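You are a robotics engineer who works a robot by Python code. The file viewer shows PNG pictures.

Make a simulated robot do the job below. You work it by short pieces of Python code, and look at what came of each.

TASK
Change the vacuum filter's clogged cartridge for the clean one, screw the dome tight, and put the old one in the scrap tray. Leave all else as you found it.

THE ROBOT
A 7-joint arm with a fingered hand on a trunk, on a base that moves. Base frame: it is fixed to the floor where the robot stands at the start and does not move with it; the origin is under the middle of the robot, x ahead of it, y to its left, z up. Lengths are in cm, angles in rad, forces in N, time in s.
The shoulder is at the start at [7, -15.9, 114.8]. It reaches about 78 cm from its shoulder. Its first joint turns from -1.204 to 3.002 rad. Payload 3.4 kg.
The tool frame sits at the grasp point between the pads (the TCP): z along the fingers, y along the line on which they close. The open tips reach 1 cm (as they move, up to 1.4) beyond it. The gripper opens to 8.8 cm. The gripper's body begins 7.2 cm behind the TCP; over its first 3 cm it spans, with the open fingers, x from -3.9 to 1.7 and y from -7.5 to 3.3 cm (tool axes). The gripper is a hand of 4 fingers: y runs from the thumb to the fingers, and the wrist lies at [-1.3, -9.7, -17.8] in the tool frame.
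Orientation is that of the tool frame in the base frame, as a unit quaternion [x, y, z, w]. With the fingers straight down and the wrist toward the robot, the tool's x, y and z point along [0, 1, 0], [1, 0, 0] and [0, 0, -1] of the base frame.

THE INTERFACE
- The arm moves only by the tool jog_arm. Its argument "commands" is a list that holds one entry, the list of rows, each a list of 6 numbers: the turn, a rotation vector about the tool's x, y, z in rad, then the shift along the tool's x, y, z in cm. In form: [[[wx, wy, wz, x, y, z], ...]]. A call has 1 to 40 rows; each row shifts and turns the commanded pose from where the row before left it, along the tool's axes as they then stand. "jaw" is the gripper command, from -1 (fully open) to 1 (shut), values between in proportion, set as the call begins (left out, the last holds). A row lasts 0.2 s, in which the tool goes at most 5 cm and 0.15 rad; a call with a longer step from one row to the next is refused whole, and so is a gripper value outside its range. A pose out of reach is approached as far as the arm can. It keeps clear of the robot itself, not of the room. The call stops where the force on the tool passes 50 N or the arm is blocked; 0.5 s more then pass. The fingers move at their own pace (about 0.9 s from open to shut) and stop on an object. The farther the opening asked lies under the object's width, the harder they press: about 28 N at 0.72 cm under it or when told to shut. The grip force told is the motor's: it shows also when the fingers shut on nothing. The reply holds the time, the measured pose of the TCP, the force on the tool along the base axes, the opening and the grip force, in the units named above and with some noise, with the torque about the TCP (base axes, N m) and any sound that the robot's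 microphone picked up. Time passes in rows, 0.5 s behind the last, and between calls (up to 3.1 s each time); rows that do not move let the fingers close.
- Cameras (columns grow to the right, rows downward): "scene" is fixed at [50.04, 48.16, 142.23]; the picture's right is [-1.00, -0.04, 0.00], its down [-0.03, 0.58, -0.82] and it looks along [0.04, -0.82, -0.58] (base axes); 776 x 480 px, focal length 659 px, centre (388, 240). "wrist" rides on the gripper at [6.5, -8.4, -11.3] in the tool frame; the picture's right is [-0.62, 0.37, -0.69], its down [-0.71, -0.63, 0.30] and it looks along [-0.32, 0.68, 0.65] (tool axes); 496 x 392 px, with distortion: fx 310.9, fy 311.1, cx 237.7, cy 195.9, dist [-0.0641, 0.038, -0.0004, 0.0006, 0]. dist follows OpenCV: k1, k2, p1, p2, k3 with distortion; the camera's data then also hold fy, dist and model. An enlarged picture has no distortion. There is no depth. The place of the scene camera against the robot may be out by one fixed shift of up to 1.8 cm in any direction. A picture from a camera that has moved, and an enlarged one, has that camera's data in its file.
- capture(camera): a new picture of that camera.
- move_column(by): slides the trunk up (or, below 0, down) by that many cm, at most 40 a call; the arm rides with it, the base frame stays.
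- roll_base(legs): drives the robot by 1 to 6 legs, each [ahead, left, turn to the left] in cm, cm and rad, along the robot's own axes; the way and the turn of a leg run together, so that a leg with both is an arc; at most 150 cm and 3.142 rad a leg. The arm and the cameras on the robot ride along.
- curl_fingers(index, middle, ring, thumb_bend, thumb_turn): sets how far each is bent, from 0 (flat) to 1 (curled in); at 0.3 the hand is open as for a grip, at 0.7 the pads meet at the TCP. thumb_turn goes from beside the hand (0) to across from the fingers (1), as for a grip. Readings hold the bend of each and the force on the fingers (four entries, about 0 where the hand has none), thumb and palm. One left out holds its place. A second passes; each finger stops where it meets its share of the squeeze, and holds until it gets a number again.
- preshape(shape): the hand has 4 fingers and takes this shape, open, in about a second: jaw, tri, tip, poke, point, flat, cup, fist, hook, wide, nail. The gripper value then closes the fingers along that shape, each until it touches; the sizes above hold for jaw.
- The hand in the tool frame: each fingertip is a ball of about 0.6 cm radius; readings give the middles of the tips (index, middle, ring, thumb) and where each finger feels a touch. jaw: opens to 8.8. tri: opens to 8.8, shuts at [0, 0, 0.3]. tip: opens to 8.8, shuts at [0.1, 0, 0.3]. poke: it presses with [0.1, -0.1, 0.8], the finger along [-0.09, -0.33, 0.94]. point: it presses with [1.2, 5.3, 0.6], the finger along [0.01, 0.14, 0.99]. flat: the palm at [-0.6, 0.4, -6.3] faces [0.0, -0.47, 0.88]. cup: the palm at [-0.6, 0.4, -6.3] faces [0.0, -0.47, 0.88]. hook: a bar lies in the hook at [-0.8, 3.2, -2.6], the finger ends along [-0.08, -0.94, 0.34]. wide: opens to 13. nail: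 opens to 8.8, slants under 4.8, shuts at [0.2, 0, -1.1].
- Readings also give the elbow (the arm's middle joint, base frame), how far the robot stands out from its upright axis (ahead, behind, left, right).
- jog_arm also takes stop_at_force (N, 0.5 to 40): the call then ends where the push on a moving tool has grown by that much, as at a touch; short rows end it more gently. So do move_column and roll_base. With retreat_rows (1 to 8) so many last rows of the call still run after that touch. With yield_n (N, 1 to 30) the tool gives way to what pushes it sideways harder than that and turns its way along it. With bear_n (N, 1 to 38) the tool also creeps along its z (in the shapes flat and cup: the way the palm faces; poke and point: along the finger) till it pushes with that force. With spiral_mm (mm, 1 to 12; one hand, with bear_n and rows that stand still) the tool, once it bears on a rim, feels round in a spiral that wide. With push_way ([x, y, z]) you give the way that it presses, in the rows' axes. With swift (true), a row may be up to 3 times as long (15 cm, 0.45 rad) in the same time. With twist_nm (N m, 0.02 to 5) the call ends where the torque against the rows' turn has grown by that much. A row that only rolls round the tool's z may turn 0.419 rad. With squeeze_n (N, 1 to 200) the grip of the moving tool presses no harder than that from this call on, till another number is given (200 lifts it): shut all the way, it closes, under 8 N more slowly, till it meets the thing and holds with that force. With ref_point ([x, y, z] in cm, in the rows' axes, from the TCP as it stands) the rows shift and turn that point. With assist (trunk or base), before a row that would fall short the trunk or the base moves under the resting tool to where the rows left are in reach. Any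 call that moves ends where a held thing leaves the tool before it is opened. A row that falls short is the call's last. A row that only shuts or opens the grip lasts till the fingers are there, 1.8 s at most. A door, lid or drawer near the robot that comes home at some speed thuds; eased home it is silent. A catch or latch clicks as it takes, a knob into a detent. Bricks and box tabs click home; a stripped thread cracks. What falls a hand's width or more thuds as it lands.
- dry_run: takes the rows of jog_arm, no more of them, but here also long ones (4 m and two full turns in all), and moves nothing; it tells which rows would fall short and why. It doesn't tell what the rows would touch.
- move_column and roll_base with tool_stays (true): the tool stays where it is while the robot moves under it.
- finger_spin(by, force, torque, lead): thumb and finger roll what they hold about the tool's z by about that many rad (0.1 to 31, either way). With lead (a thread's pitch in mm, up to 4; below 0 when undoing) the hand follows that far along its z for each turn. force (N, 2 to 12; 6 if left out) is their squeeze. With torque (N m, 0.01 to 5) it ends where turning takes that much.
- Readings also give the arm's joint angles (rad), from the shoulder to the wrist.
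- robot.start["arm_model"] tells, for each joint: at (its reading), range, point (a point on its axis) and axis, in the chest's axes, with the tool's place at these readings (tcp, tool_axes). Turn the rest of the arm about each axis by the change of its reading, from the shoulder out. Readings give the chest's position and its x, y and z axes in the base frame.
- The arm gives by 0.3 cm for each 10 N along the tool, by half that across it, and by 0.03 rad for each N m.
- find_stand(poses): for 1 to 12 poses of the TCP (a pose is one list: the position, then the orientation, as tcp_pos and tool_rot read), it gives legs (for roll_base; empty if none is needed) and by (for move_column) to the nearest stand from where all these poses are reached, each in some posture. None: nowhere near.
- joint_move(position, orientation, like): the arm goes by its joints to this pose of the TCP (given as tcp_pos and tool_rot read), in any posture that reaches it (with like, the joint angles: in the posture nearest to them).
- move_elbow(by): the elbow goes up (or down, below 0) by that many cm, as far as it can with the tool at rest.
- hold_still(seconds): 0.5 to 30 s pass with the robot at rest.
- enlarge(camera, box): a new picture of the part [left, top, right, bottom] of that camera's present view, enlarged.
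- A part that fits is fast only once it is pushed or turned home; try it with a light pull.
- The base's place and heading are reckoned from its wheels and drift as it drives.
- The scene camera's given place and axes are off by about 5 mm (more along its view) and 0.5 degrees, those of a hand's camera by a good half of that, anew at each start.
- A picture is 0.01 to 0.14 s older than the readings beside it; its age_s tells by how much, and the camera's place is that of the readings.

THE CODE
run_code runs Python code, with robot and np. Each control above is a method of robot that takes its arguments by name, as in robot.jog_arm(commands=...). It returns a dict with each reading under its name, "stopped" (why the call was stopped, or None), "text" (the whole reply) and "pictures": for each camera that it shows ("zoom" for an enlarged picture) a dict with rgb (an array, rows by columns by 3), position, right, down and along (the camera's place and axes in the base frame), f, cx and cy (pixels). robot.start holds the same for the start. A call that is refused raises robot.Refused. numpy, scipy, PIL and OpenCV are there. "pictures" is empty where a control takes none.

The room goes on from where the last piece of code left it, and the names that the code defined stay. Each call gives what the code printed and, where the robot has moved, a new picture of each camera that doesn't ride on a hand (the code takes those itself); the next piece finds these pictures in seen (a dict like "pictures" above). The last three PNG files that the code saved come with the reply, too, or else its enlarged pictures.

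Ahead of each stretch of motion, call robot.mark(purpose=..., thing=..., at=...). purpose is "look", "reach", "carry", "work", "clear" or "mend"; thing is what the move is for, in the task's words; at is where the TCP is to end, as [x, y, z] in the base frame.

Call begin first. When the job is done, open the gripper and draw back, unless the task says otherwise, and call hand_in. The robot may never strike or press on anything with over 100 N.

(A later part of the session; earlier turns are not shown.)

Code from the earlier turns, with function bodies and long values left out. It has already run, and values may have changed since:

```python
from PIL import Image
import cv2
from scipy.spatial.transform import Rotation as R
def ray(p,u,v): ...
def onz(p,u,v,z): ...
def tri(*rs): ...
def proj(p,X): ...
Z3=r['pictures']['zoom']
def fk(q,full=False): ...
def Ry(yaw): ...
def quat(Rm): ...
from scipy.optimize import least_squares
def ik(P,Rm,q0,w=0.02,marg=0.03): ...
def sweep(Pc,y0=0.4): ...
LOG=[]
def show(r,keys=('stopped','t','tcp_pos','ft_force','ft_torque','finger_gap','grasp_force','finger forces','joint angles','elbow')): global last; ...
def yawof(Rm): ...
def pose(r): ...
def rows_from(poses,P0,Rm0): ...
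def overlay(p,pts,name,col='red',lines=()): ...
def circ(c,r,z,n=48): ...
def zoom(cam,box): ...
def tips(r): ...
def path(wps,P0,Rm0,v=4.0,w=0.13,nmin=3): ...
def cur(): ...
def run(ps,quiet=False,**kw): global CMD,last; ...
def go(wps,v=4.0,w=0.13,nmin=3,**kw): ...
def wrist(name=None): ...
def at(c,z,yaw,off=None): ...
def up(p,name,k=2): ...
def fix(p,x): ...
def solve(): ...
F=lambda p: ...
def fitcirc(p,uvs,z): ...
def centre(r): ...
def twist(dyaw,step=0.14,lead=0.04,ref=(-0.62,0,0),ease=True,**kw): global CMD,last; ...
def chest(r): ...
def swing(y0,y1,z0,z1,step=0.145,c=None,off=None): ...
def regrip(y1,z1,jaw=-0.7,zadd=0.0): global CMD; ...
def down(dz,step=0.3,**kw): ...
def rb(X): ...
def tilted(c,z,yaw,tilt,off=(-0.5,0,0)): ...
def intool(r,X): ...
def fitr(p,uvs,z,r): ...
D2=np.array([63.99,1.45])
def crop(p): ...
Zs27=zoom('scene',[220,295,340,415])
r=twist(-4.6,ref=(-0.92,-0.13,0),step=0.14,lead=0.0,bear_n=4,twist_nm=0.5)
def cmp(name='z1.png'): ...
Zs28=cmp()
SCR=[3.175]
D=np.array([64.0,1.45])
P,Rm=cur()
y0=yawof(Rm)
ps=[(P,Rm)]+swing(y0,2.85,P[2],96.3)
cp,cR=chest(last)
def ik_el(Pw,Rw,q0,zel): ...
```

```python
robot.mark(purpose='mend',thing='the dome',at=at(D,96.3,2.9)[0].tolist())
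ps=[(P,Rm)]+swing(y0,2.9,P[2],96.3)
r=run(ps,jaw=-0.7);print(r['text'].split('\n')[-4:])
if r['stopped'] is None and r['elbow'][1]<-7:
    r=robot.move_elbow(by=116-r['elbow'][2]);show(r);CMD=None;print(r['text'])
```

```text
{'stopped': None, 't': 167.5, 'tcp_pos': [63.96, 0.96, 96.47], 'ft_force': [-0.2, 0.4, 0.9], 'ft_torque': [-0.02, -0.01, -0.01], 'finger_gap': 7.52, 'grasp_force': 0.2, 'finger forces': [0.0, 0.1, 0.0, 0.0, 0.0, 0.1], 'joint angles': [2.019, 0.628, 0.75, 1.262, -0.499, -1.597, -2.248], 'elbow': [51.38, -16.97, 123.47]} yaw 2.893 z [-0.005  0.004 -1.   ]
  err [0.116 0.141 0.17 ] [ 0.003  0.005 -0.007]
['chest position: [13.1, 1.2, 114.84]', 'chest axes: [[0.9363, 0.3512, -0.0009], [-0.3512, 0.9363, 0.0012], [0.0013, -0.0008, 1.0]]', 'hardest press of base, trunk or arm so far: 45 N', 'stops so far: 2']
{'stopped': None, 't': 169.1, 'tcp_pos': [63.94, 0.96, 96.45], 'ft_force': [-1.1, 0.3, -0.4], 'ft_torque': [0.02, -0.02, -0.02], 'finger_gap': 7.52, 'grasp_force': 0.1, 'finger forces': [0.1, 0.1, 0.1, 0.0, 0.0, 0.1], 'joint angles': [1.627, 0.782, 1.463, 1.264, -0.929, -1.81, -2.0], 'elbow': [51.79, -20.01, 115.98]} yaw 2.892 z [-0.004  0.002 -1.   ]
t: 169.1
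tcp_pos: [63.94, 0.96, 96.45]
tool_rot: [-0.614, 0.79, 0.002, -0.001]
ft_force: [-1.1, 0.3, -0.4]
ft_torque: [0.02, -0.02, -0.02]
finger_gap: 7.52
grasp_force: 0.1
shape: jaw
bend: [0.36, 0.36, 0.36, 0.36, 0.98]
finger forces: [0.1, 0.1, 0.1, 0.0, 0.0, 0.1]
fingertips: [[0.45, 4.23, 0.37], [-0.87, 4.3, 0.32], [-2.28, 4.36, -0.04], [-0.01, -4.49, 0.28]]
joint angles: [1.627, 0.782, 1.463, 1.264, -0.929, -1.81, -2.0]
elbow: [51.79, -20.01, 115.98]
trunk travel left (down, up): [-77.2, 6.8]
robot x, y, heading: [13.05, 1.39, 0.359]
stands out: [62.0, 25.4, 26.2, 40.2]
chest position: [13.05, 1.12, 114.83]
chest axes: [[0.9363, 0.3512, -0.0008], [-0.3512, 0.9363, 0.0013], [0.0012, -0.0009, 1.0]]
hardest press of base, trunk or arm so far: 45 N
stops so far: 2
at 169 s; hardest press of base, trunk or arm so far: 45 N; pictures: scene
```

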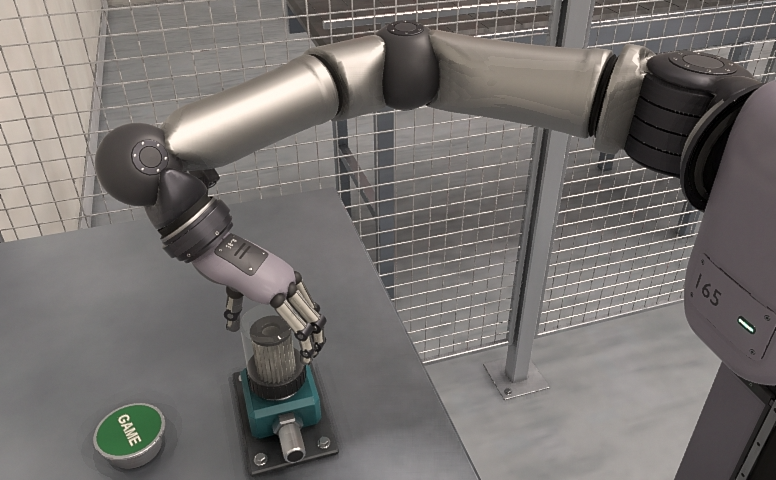

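```python
robot.mark(purpose='work',thing='the dome',at=at(D,96.2,-1.1)[0].tolist())
CMD=None
T=at(D,96.3,2.9)
r=run([T]*5,jaw=1);print(centre(r))
ref=intool(r,[*D,r['tcp_pos'][2]]);print(ref)
print(robot.dry_run(commands=[[[0,0,0.138,0,0,0]]*29])['text'])
r=twist(-4.0,ref=(ref[0],ref[1],0),step=0.14,lead=0.028,twist_nm=0.5);SCR.append(2.9-yawof(pose(r)[1]))
print([l for l in r['text'].split('\n') if 'arm' in l or 'allow' in l],SCR)
Zs29=cmp()
```

```text
{'stopped': None, 't': 170.6, 'tcp_pos': [63.83, 0.7, 96.44], 'ft_force': [-0.2, -0.8, 0.4], 'ft_torque': [0.03, -0.02, 0.02], 'finger_gap': 4.62, 'grasp_force': 27.6, 'finger forces': [12.5, 7.7, 2.7, 0.0, 24.5, 0.0], 'joint angles': [1.63, 0.782, 1.457, 1.271, -0.937, -1.812, -2.009], 'elbow': [51.85, -20.16, 115.74]} yaw 2.906 z [ 0.001 -0.002 -1.   ]
  err [-0.014 -0.119  0.14 ] [-0.002 -0.001  0.006]
(array([-0.614, -0.061,  3.191]), array([64.032,  1.283, 96.439]))
[-0.769  0.01  -0.001]
every row is in reach
fingertips at the last pose, as now bent (base frame): [[65.6, -1.5, 96.0], [64.3, -2.4, 96.0], [63.0, -2.8, 96.3], [62.4, 3.7, 96.0]]
{'stopped': None, 't': 177.5, 'tcp_pos': [64.55, 1.74, 96.32], 'ft_force': [1.5, -7.1, 0.7], 'ft_torque': [-0.08, -0.01, 0.13], 'finger_gap': 4.11, 'grasp_force': 28.2, 'finger forces': [18.4, 11.2, 6.9, 0.1, 25.0, 0.0], 'joint angles': [1.881, 0.677, 1.155, 1.812, -1.761, -1.838, 2.517], 'elbow': [51.57, -17.44, 121.41]} yaw -1.098 z [ 0.006 -0.001 -1.   ]
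  centre [-0.801 -0.083  3.196] [63.799  1.449 96.315] []
["joints allow a turn about the tool's z of: [0.698, -5.061]", 'hardest press of base, trunk or arm so far: 45 N'] [3.175, 3.9983147929212146]
at 177 s; hardest press of base, trunk or arm so far: 45 N; pictures: scene, z1.png
```

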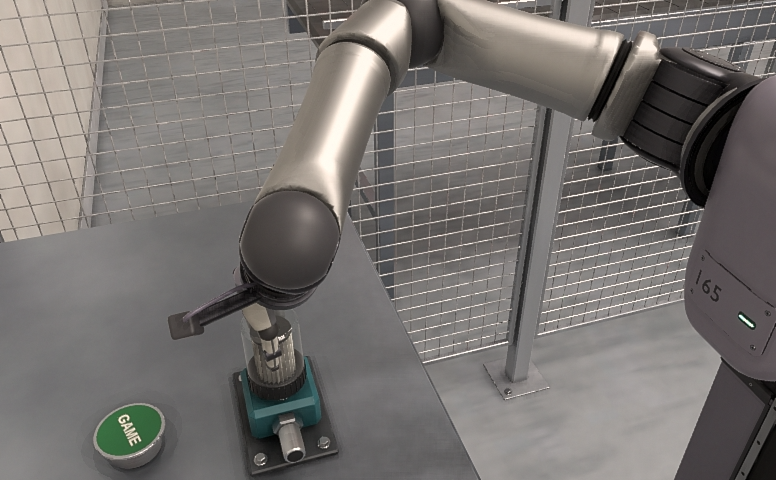

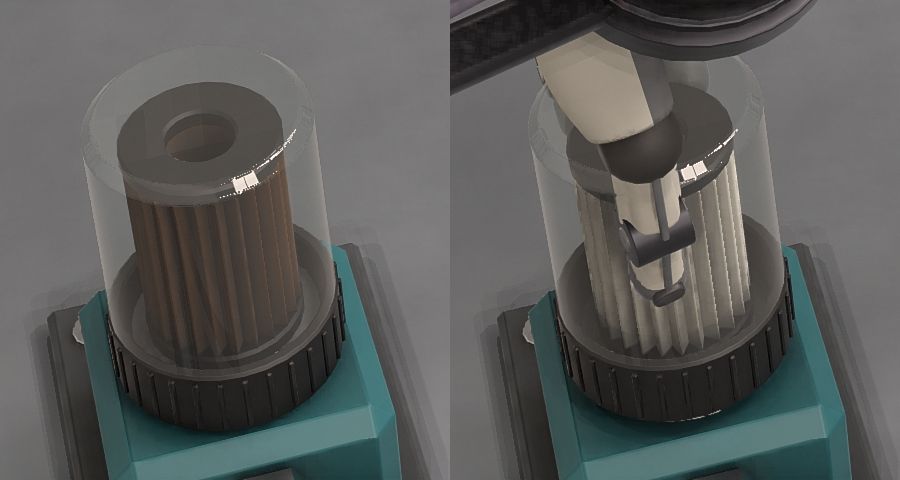

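```python
D=np.array([63.98,1.33]);OFF=np.array([-0.68,0,0])
def back(y1,z1,jaw=-0.7):
    global CMD
    P,Rm=pose(last);y0=yawof(Rm)
    if y0<-2.2:y0+=2*np.pi
    f=np.array(last['ft_force'])
    CMD=(P-f*np.array([0.015,0.015,0.03]),Rm)
    ps=[CMD]+swing(y0,y1,CMD[0][2],z1)
    t=robot.dry_run(commands=[rows_from(ps,*cur())])['text']
    assert t.startswith('every row'),t
    r=run(ps,jaw=jaw);assert r['stopped'] is None
    return r
def grip(y1,z1):
    global CMD
    CMD=None
    r=run([at(D,z1,y1)]*5,jaw=1);print(centre(r));return r
def stroke(a,nm=0.5,step=0.14):
    y0=yawof(pose(last)[1])
    c=centre(last)[0];ref=intool(last,[*D,last['tcp_pos'][2]])
    ref=0.5*(ref[:2]+c[:2]+[0.05,0.03]);print('ref',ref)
    r=twist(-a,ref=(ref[0],ref[1],0),step=step,lead=0.028,twist_nm=nm);SCR.append(round(y0-yawof(pose(r)[1]),3))
    print([l for l in r['text'].split('\n') if 'arm' in l or 'allow' in l],SCR,sum(SCR));return r
r=back(2.9,96.25)
if r['elbow'][2]<118.5:
    grip(2.9,96.25);r=stroke(4.0);Zs29=cmp()
```

```text
{'stopped': None, 't': 186.3, 'tcp_pos': [64.02, 0.74, 96.42], 'ft_force': [0.4, 0.8, -0.1], 'ft_torque': [-0.03, 0.0, -0.05], 'finger_gap': 7.63, 'grasp_force': 0.1, 'finger forces': [0.0, 0.1, 0.0, 0.1, 0.0, 0.1], 'joint angles': [1.775, 0.745, 1.189, 1.246, -0.789, -1.73, -2.1], 'elbow': [51.67, -19.16, 119.04]} yaw 2.906 z [-0.004 -0.001 -1.   ]
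  err [0.203 0.07  0.17 ] [-0.001  0.004  0.006]
at 186 s; hardest press of base, trunk or arm so far: 45 N; pictures: scene
```

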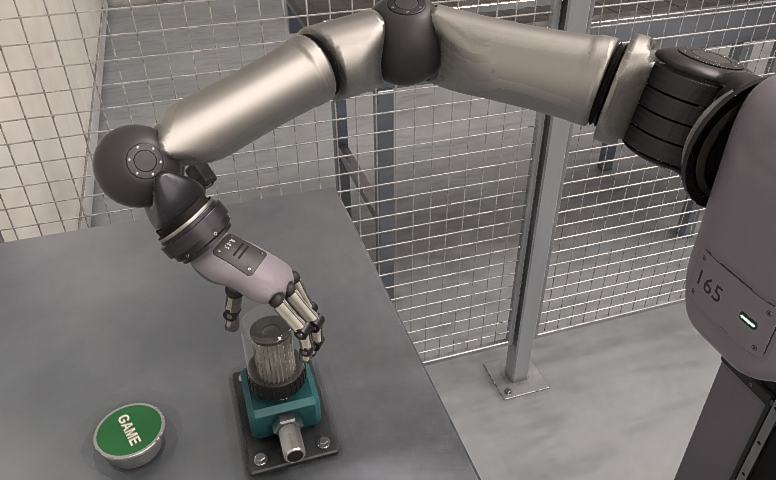

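```python
grip(2.9,96.25)
print(robot.dry_run(commands=[[[0,0,0.138,0,0,0]]*29])['text'].split('\n')[0])
r=stroke(4.0);Zs29=cmp()
```

```text
{'stopped': None, 't': 187.9, 'tcp_pos': [63.86, 0.66, 96.16], 'ft_force': [-0.5, -0.6, -0.4], 'ft_torque': [-0.01, -0.01, 0.03], 'finger_gap': 4.98, 'grasp_force': 27.9, 'finger forces': [9.9, 6.9, 3.6, 0.0, 19.1, 0.0], 'joint angles': [1.78, 0.761, 1.185, 1.274, -0.796, -1.709, -2.087], 'elbow': [51.87, -20.06, 118.71]} yaw 2.898 z [ 0.002  0.001 -1.   ]
  err [ 0.043 -0.01  -0.09 ] [ 0.001 -0.002 -0.002]
(array([-0.912, -0.015,  3.25 ]), array([64.094,  1.542, 96.161]))
every row is in reach
ref [-0.771  0.03 ]
{'stopped': None, 't': 194.6, 'tcp_pos': [64.77, 1.68, 96.12], 'ft_force': [5.1, 0.0, 0.3], 'ft_torque': [-0.04, -0.05, 0.05], 'finger_gap': 4.05, 'grasp_force': 27.6, 'finger forces': [14.3, 10.2, 6.3, 0.1, 25.3, 0.0], 'joint angles': [1.977, 0.642, 1.033, 1.813, -1.695, -1.758, 2.534], 'elbow': [51.41, -17.15, 122.97]} yaw -1.101 z [ 0.008  0.002 -1.   ]
  centre [-1.036 -0.115  3.199] [63.795  1.313 96.112] []
["joints allow a turn about the tool's z of: [0.698, -5.061]", 'hardest press of base, trunk or arm so far: 45 N'] [3.175, 3.9983147929212146, 3.999] 11.172314792921215
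at 195 s; hardest press of base, trunk or arm so far: 45 N; pictures: scene, z1.png
```

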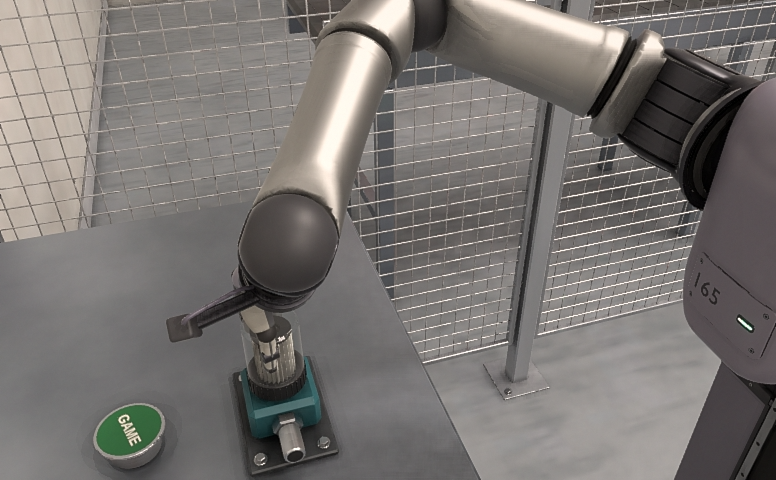

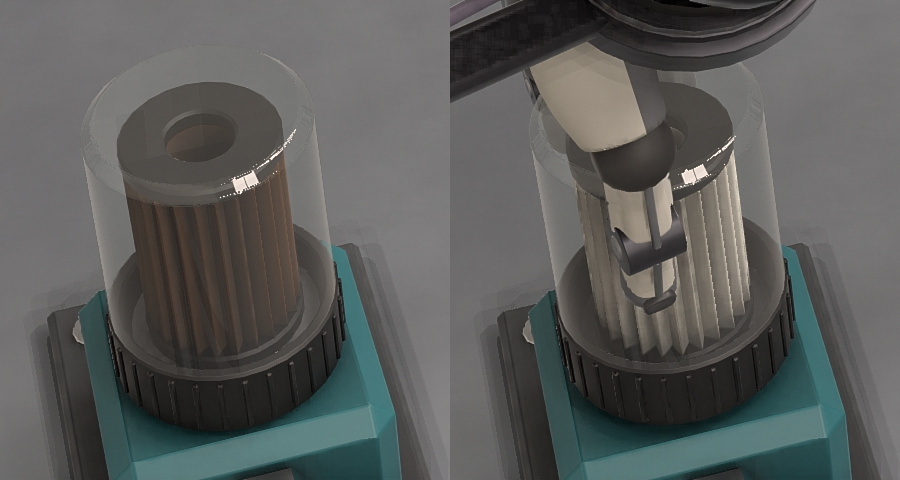

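```python
D=np.array([63.98,1.37])
r=back(2.9,96.15)
if r['elbow'][2]>119.3:
    r=robot.move_elbow(by=115.3-r['elbow'][2]);show(r);CMD=None
grip(2.9,96.15)
print(robot.dry_run(commands=[[[0,0,0.138,0,0,0]]*29])['text'].split('\n')[0])
r=stroke(4.0);Zs29=cmp()
```

```text
{'stopped': None, 't': 202.6, 'tcp_pos': [63.78, 0.93, 96.3], 'ft_force': [-0.2, -0.6, -0.9], 'ft_torque': [-0.02, 0.02, -0.01], 'finger_gap': 7.6, 'grasp_force': 0.1, 'finger forces': [0.0, 0.1, 0.0, 0.0, 0.0, 0.0], 'joint angles': [1.806, 0.742, 1.154, 1.257, -0.759, -1.719, -2.093], 'elbow': [51.63, -19.13, 118.58]} yaw 2.898 z [-0.009 -0.002 -1.   ]
  err [-0.037  0.22   0.15 ] [-0.002  0.009 -0.002]
{'stopped': None, 't': 204.2, 'tcp_pos': [63.72, 0.63, 95.99], 'ft_force': [-1.8, 0.6, -0.2], 'ft_torque': [-0.02, -0.03, 0.04], 'finger_gap': 5.59, 'grasp_force': 14.6, 'finger forces': [1.1, 0.1, 0.5, 0.1, 0.1, 0.0], 'joint angles': [1.81, 0.756, 1.15, 1.274, -0.77, -1.707, -2.096], 'elbow': [51.72, -19.38, 118.52]} yaw 2.901 z [ 0.002  0.001 -1.   ]
  err [-0.097 -0.08  -0.16 ] [ 0.001 -0.002  0.001]
(array([-1.025, -0.102,  3.556]), array([64.064,  1.601, 95.992]))
every row is in reach
ref [-0.878 -0.074]
{'stopped': None, 't': 211.0, 'tcp_pos': [64.94, 1.75, 95.97], 'ft_force': [-0.8, -2.1, 0.6], 'ft_torque': [0.06, 0.02, 0.07], 'finger_gap': 4.09, 'grasp_force': 27.9, 'finger forces': [14.2, 8.8, 5.1, 0.1, 27.1, 0.0], 'joint angles': [2.0, 0.623, 0.995, 1.796, -1.669, -1.731, 2.522], 'elbow': [51.49, -16.56, 123.62]} yaw -1.103 z [ 0.    -0.002 -1.   ]
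  centre [-1.17  -0.067  3.239] [63.866  1.282 95.97 ] []
["joints allow a turn about the tool's z of: [0.698, -5.061]", 'hardest press of base, trunk or arm so far: 45 N'] [3.175, 3.9983147929212146, 3.999, 4.003] 15.175314792921215
at 211 s; hardest press of base, trunk or arm so far: 45 N; pictures: scene, z1.png
```

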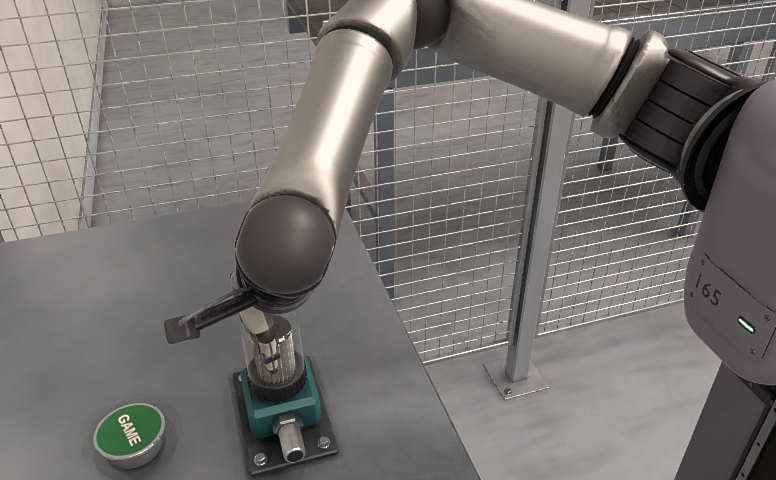

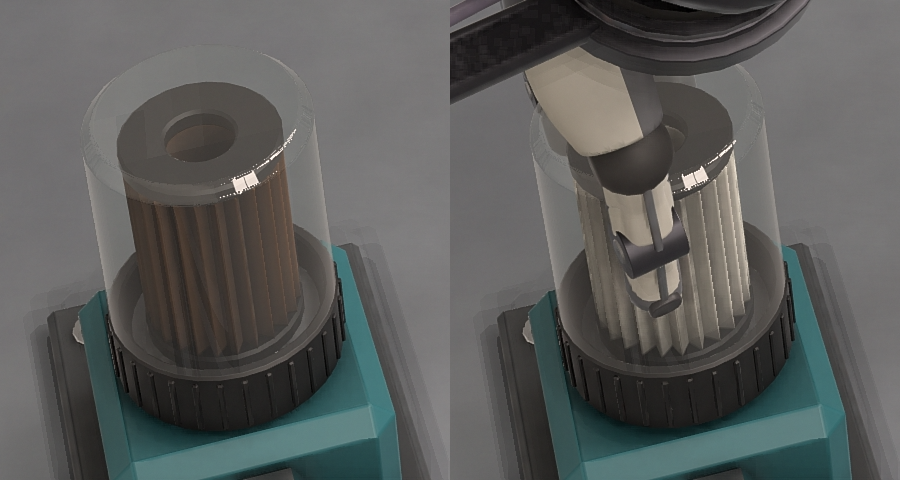

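```python
r=back(2.9,96.15)
if r['elbow'][2]>119.3:
    r=robot.move_elbow(by=116-r['elbow'][2]);show(r);CMD=None
OFF=np.array([-0.62,0,0])
grip(2.9,96.15)
def turnrows(a,nm,lead=0.026):
    global last,CMD
    y0=yawof(pose(last)[1]);ref=intool(last,[*D,last['tcp_pos'][2]])
    rows=[[0,0,float(x),0,0,float(lead*x)] for x in a]
    r=robot.jog_arm(commands=[rows],ref_point=[float(ref[0]),float(ref[1]),0],twist_nm=nm);last=r;CMD=None;LOG.append(r);show(r)
    SCR.append(round(y0-yawof(pose(r)[1]),3));print(ref,centre(r),sum(SCR),r['fingertips'],[l for l in r['text'].split('\n') if any(w in l for w in('arm','sound','hear','click','crack','mean'))]);return r
r=turnrows([0.05,0.1]+[0.14]*13+[0.1]+[0.06]*24,0.25)
Zs30=cmp();Zw30=zoom('wrist',[90,210,260,370]);up(Zw30,'z2.png')
```

```text
{'stopped': None, 't': 218.5, 'tcp_pos': [63.96, 0.68, 96.36], 'ft_force': [-0.2, 0.2, -0.2], 'ft_torque': [0.02, -0.02, 0.0], 'finger_gap': 7.51, 'grasp_force': 0.0, 'finger forces': [0.1, 0.0, 0.1, 0.1, 0.1, 0.0], 'joint angles': [1.805, 0.747, 1.141, 1.262, -0.763, -1.703, -2.105], 'elbow': [51.5, -19.32, 119.12]} yaw 2.893 z [-0.002  0.003 -1.   ]
  err [ 0.143 -0.03   0.21 ] [ 0.003  0.002 -0.007]
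{'stopped': None, 't': 220.1, 'tcp_pos': [63.83, 0.79, 96.01], 'ft_force': [0.7, -1.0, -0.1], 'ft_torque': [-0.01, 0.0, 0.04], 'finger_gap': 4.99, 'grasp_force': 28.2, 'finger forces': [6.3, 4.5, 2.4, 0.1, 13.8, 0.0], 'joint angles': [1.805, 0.749, 1.14, 1.274, -0.77, -1.693, -2.108], 'elbow': [51.5, -19.32, 119.12]} yaw 2.906 z [ 0.006  0.005 -1.   ]
  err [-0.002  0.022 -0.14 ] [ 0.005 -0.006  0.006]
(array([-0.698, -0.021,  3.234]), array([64.013,  1.463, 96.014]))
{'stopped': None, 't': 228.8, 'tcp_pos': [64.31, 1.94, 96.01], 'ft_force': [3.2, 1.8, -0.1], 'ft_torque': [0.01, -0.01, 0.24], 'finger_gap': 4.14, 'grasp_force': 28.6, 'finger forces': [17.9, 8.8, 6.7, 0.0, 27.6, 0.1], 'joint angles': [2.107, 0.742, 0.909, 2.033, -1.892, -1.52, 2.203], 'elbow': [50.0, -20.09, 124.83]} yaw -0.599 z [ 0.005 -0.002 -1.   ]
[-0.599 -0.011  0.004] (array([-0.843, -0.08 ,  3.221]), array([63.769,  1.289, 96.008])) 18.680314792921216 [[0.46, 2.86, 0.32], [-0.91, 3.15, 0.43], [-2.24, 2.76, -0.01], [-0.04, -3.2, 0.17]] ['hardest press of base, trunk or arm so far: 45 N']
at 229 s; hardest press of base, trunk or arm so far: 45 N; pictures: scene, z1.png, z2.png
```

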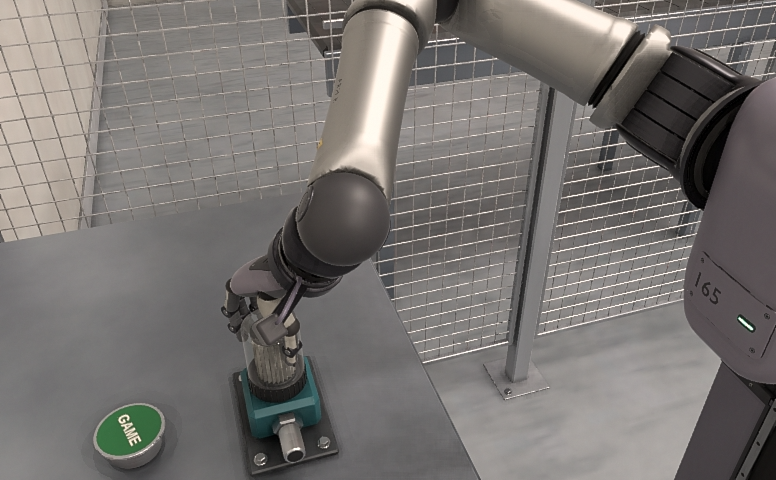

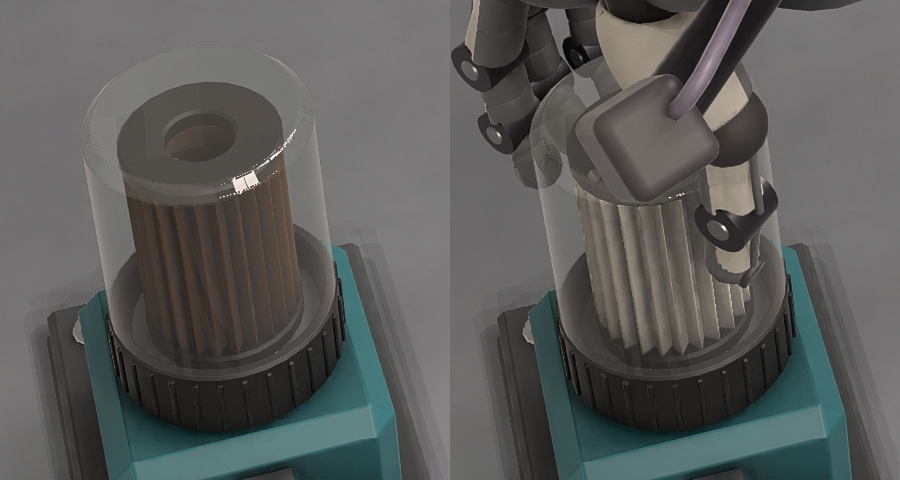

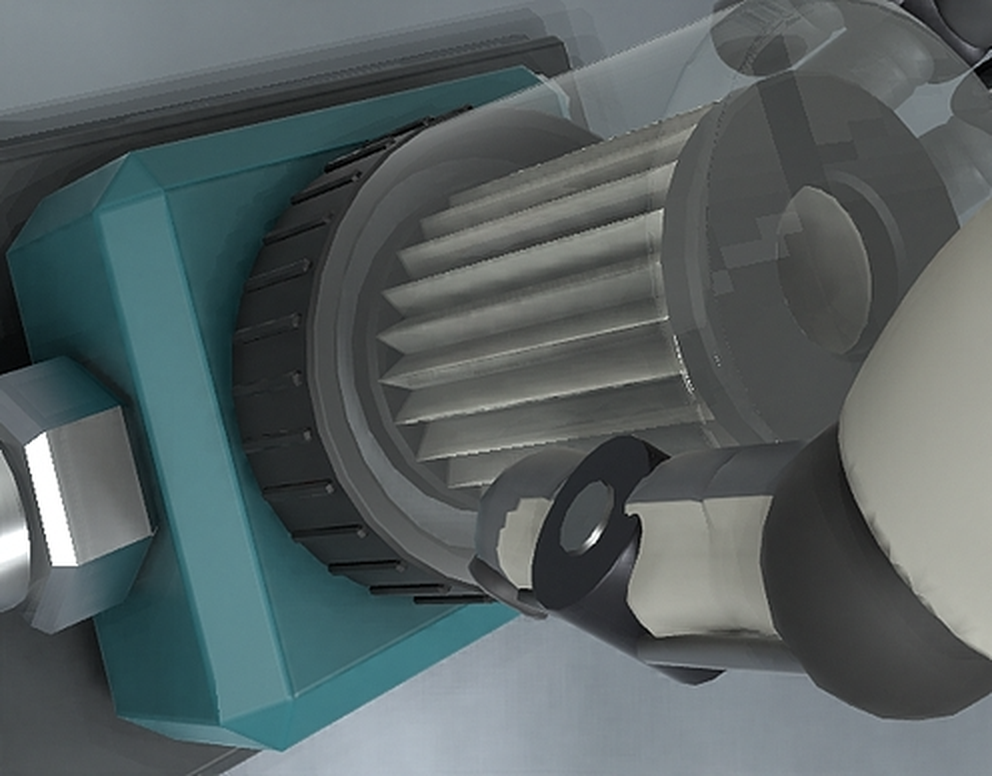

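```python
r=turnrows([0.035]*18,0.35,lead=0.02)
print(r['text'])
Zs31=cmp();Zw31=zoom('wrist',[90,210,260,370]);Image.fromarray(np.hstack([Zw30['rgb'],Zw31['rgb']])).save('z2.png')
```

```text
{'stopped': 'stopped in row 11: the torque grew by the amount asked; the commanded pose is now the measured one', 't': 232.1, 'tcp_pos': [64.67, 1.77, 96.12], 'ft_force': [2.8, -0.2, 0.0], 'ft_torque': [0.0, 0.0, 0.49], 'finger_gap': 4.07, 'grasp_force': 27.7, 'finger forces': [18.0, 9.7, 5.2, 0.0, 27.2, 0.0], 'joint angles': [2.063, 0.654, 0.939, 1.902, -1.742, -1.637, 2.414], 'elbow': [50.65, -17.89, 124.59]} yaw -0.907 z [ 0.005  0.004 -1.   ]
[-0.657  0.049 -0.001] (array([-0.921, -0.067,  3.254]), array([63.904,  1.255, 96.114])) 18.988314792921216 [[0.61, 2.8, 0.27], [-0.73, 3.19, 0.39], [-2.22, 2.87, -0.01], [-0.04, -3.2, 0.17]] ['hardest press of base, trunk or arm so far: 45 N']
t: 232.1
tcp_pos: [64.67, 1.77, 96.12]
tool_rot: [0.946, 0.326, 0.003, -0.001]
ft_force: [2.8, -0.2, 0.0]
ft_torque: [0.0, 0.0, 0.49]
finger_gap: 4.07
grasp_force: 27.7
shape: jaw
bend: [0.5, 0.47, 0.5, 0.6, 1.0]
finger forces: [18.0, 9.7, 5.2, 0.0, 27.2, 0.0]
fingertips: [[0.61, 2.8, 0.27], [-0.73, 3.19, 0.39], [-2.22, 2.87, -0.01], [-0.04, -3.2, 0.17]]
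touch: [[0.41, 2.63, 0.33], [-0.79, 2.78, 0.34], [-2.05, 2.51, 0.04], [-0.11, -2.88, 0.14]]
joint angles: [2.063, 0.654, 0.939, 1.902, -1.742, -1.637, 2.414]
elbow: [50.65, -17.89, 124.59]
joints allow a turn about the tool's z of: [2.269, -4.887]
trunk travel left (down, up): [-77.2, 6.8]
robot x, y, heading: [13.05, 1.39, 0.359]
stands out: [53.6, 25.4, 26.2, 38.6]
chest position: [13.15, 1.29, 114.99]
chest axes: [[0.9363, 0.3512, -0.0012], [-0.3512, 0.9363, 0.0014], [0.0016, -0.0009, 1.0]]
hardest press of base, trunk or arm so far: 45 N
stops so far: 2
stopped in row 11: the torque grew by the amount asked; the commanded pose is now the measured one
at 232 s; hardest press of base, trunk or arm so far: 45 N; pictures: scene, z1.png, z2.png
```

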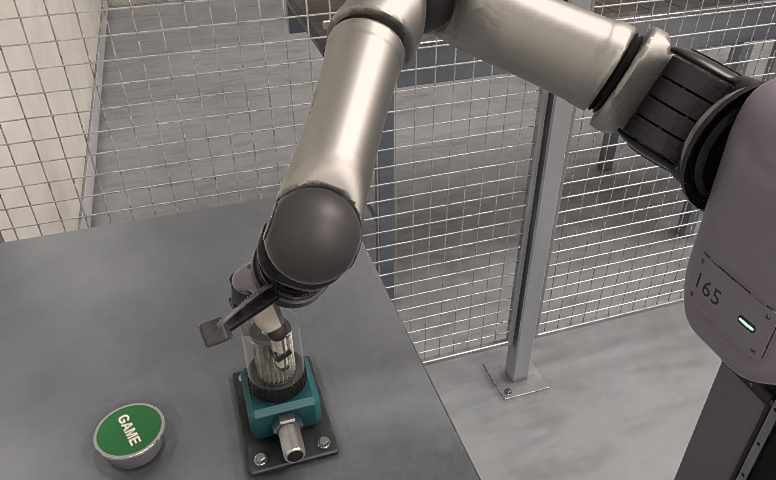

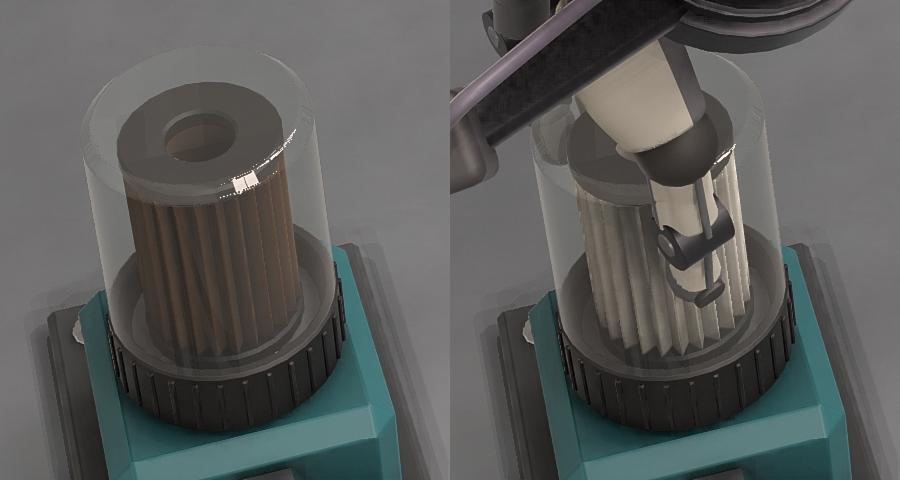

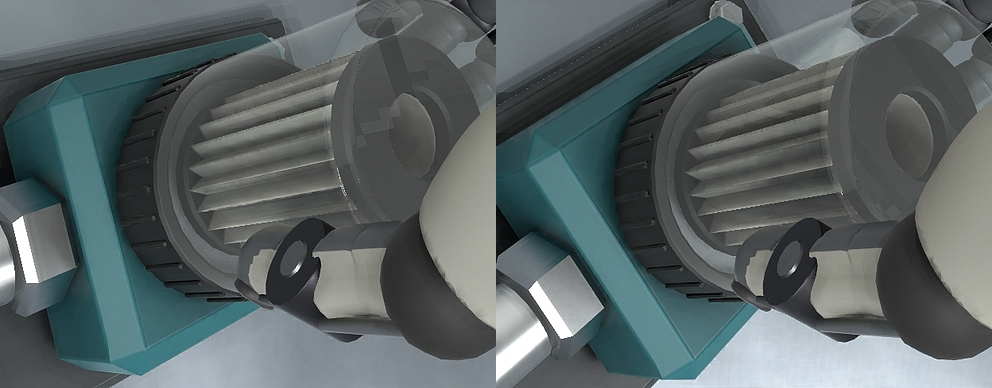

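```python
def g(p):return cv2.cvtColor(p['rgb'],cv2.COLOR_RGB2GRAY).astype(np.float32)
A=Z3;imgs={'start':Z3,'engaged':Zs27,'s1':Zs28,'15.2':Zs29,'18.68':Zs30,'18.99':Zs31,'18.99b':zoom('scene',[220,295,340,415])}
def edge(im,xs,y0,y1,ch):
    out=[]
    for x in xs:
        col=ch(im['rgb'].astype(np.float32))[y0(x):y1(x),x-1:x+2].mean(1)
        d=np.abs(np.diff(col));k=np.argmax(d);lo=max(k-2,0);w=d[lo:k+3]
        out.append(y0(x)+(w*np.arange(lo,lo+len(w))).sum()/w.sum())
    return np.array(out)
xs=np.arange(325,440,3)
grn=lambda a:a[...,1]-a[...,0]
ref=edge(Z3,xs,lambda x:408,lambda x:440,grn)
for k,im in imgs.items():
    e=edge(im,xs,lambda x:400,lambda x:440,grn);print(k,np.round(np.median(e-ref),2),np.round(np.mean(e-ref),2),np.round(np.std(e-ref),2))
def strip(im):return cv2.resize(np.clip(im['rgb'][340:440,250:510].astype(np.float32)*2.0,0,255).astype(np.uint8),None,fx=3.5,fy=3.0,interpolation=cv2.INTER_CUBIC)
Image.fromarray(np.vstack([strip(Z3),strip(Zs30),strip(Zs31)])).save('z1.png')
```

```text
start 0.0 -0.0 0.0
engaged -10.44 -11.74 2.81
s1 -10.13 -10.63 4.16
15.2 -2.93 -1.73 3.69
18.68 -0.16 -1.0 3.21
18.99 0.07 0.03 2.69
18.99b 0.14 -0.18 2.5
at 232 s; hardest press of base, trunk or arm so far: 45 N; pictures: z1.png
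```

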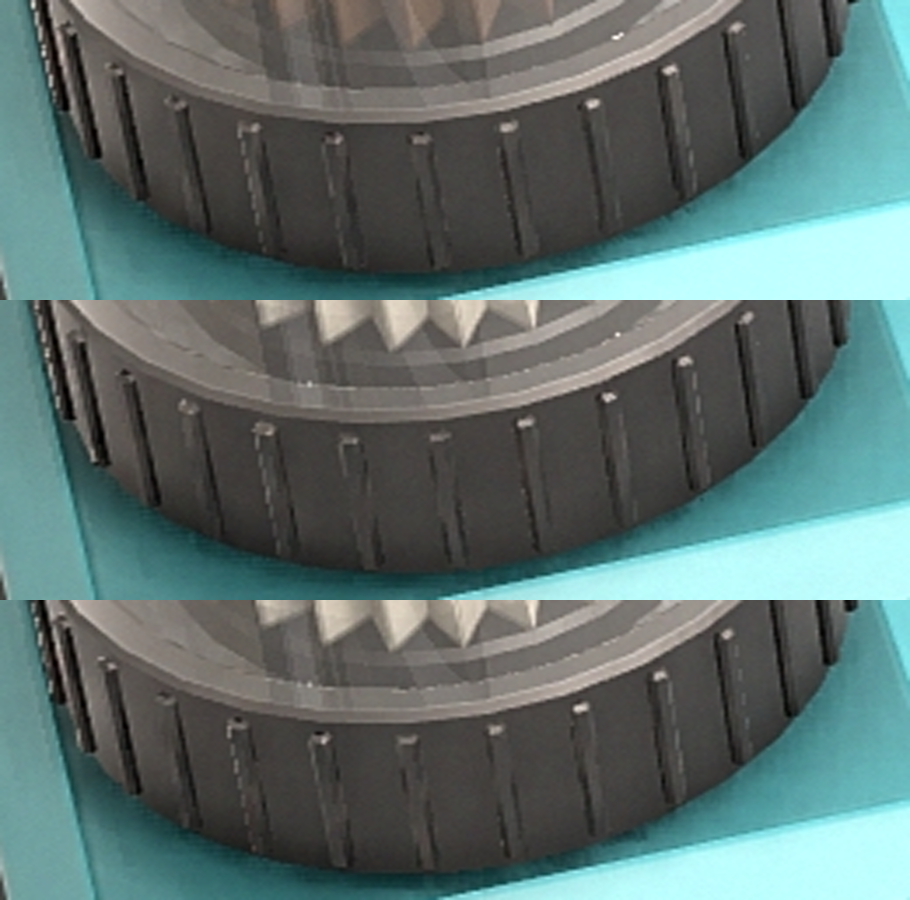

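```python
from scipy.ndimage import map_coordinates,gaussian_filter
def prof(im,r,z,angs,dv):
    G=g(im);pts=np.stack([64.02+r*np.cos(angs),1.48+r*np.sin(angs),np.full(len(angs),z)],1);uv=proj(F(im),pts)
    return np.array([map_coordinates(G,[uv[:,1]+d,uv[:,0]],order=3).mean() for d in dv])
angs=np.linspace(np.pi/2+0.28-0.8,np.pi/2+0.28+0.8,300);dv=np.arange(-9,9.01,0.1)
more=[zoom('scene',[220,295,340,415]) for i in range(2)]
import itertools
for r_,z_ in((2.9,92.0),(2.92,90.15)):
    p0=prof(Z3,r_,z_,angs,dv);d0=np.gradient(p0)
    print('profile',np.round(p0[::10],0))
    for k,im in [('15.2',Zs29),('18.68',Zs30),('18.99',Zs31),('b',more[0]),('c',more[1])]:
        best=[]
        for s in np.arange(-5,2,0.02):
            p=np.interp(dv+s,np.arange(-16,16.01,0.1),prof.cache[k] if hasattr(prof,'cache') and k in prof.cache else prof.__dict__.setdefault('cache',{}).setdefault(k,prof(im,r_,z_,angs,np.arange(-16,16.01,0.1))))
            d=np.gradient(p);best.append((np.corrcoef(d[30:-30],d0[30:-30])[0,1],s))
        print(z_,k,np.round(max(best),3))
    prof.cache={}
```

```text
profile [66. 67. 69. 74. 76. 69. 69. 70. 53. 33. 35. 35. 35. 39. 41. 41. 37. 35.
 35.]
92.0 15.2 [ 0.981 -3.42 ]
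92.0 18.68 [ 0.997 -0.28 ]
92.0 18.99 [0.998 0.02 ]
92.0 b [0.998 0.02 ]
92.0 c [0.998 0.02 ]
profile [27. 26. 26. 25. 25. 25. 27. 29. 31. 33. 36. 39. 41. 47. 57. 63. 67. 72.
 76.]
90.15 15.2 [0.969 0.06 ]
90.15 18.68 [ 0.994 -0.02 ]
90.15 18.99 [ 0.989 -0.06 ]
90.15 b [ 0.989 -0.06 ]
90.15 c [ 0.988 -0.08 ]
at 232 s; hardest press of base, trunk or arm so far: 45 N; pictures: 228_zoom.png, 229_zoom.png
```

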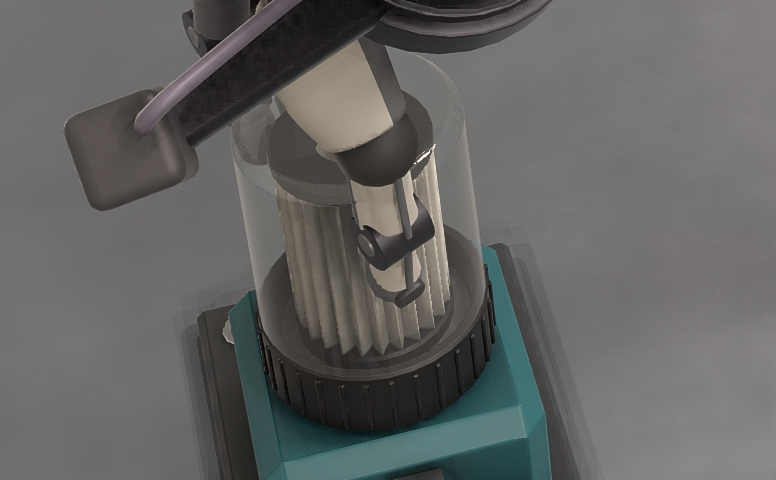

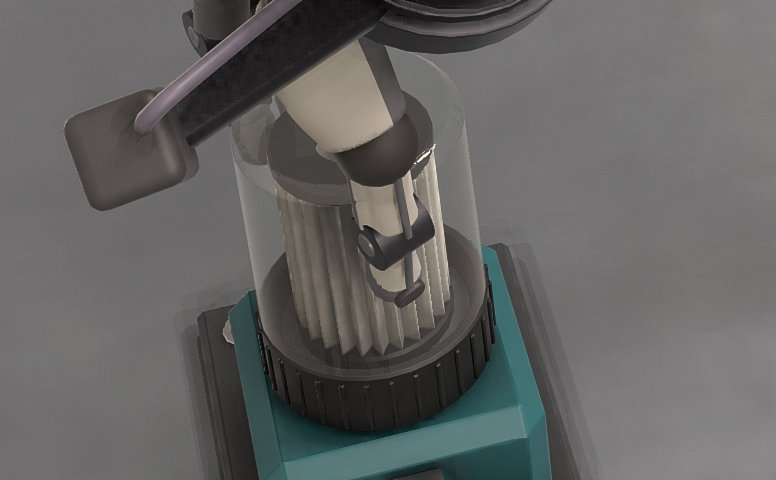

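```python
CMD=None
P,Rm=cur()
goal=(np.array([62,-10,107.0]),Ry(0.75))
ps=[(P,Rm)]*2+path([(P+[0,0,6],Rm),goal],P,Rm,v=2.5,w=0.14)
t=robot.dry_run(commands=[rows_from(ps,P,Rm)])['text'];print(len(ps),t)
assert t.startswith('every row')
robot.mark(purpose='clear',thing='the dome',at=goal[0].tolist())
r=run(ps,jaw=-1);print(r['text'].split('\n')[-3:])
Wf=wrist('w20.png');Zf=cmp()
p0=np.gradient(prof(Z3,2.9,92.0,angs,dv));dd=np.arange(-16,16.01,0.1);pf=prof(Zf,2.9,92.0,angs,dd)
print(max((np.corrcoef(np.gradient(np.interp(dv+s,dd,pf))[30:-30],p0[30:-30])[0,1],s) for s in np.arange(-3,2,0.02)))
```

```text
19 every row is in reach
fingertips at the last pose, as now bent (base frame): [[63.3, -7.6, 106.6], [64.6, -8.4, 106.5], [65.2, -9.7, 106.9], [59.3, -12.1, 106.7]]
{'stopped': None, 't': 242.2, 'tcp_pos': [61.52, -9.91, 106.87], 'ft_force': [-1.0, -0.7, 0.0], 'ft_torque': [0.01, 0.0, 0.01], 'finger_gap': 8.27, 'grasp_force': 0.0, 'finger forces': [0.0, 0.1, 0.1, 0.0, 0.1, 0.1], 'joint angles': [2.534, 1.649, 0.997, 2.152, -1.518, -1.292, 0.171], 'elbow': [36.24, -36.84, 113.86]} yaw 0.735 z [ 0.004 -0.002 -1.   ]
  err [-0.48  0.09 -0.13] [-0.002 -0.004 -0.015]
['chest axes: [[0.9363, 0.3512, 0.0], [-0.3512, 0.9363, 0.0017], [0.0006, -0.0016, 1.0]]', 'hardest press of base, trunk or arm so far: 45 N', 'stops so far: 2']
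(np.float64(0.9984101450805691), np.float64(2.6645352591003757e-15))
at 242 s; hardest press of base, trunk or arm so far: 45 N; pictures: scene, w20.png, z1.png
```

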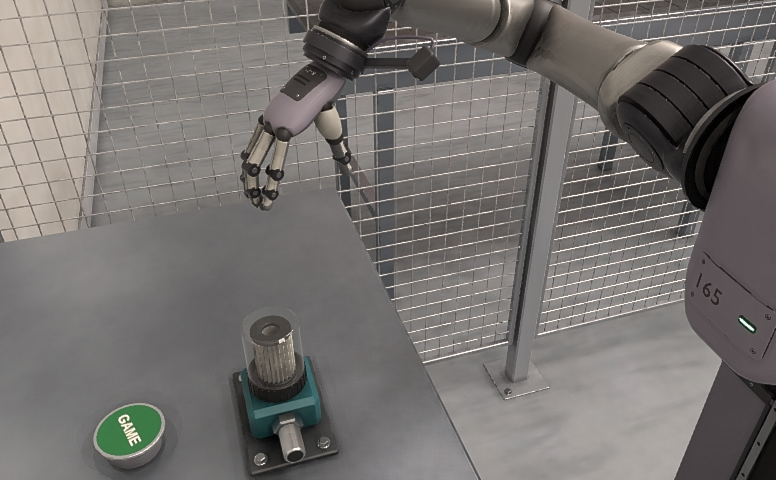

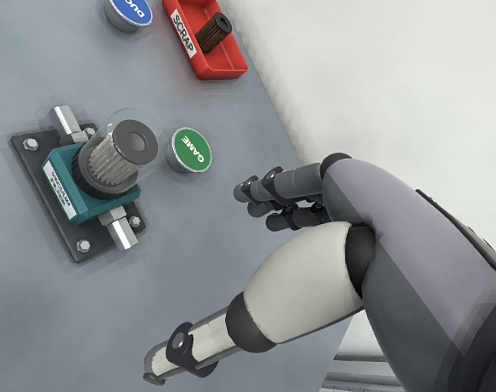

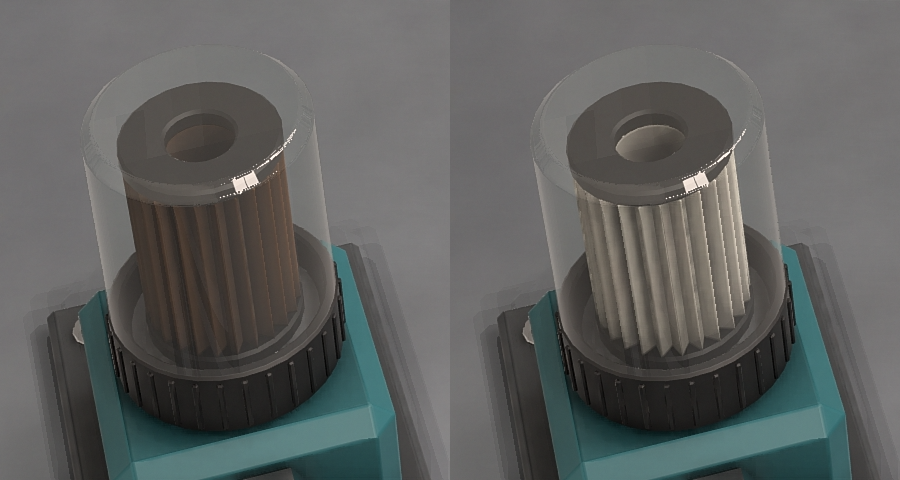

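Request:
hand_in()

```text
Handed in.
```

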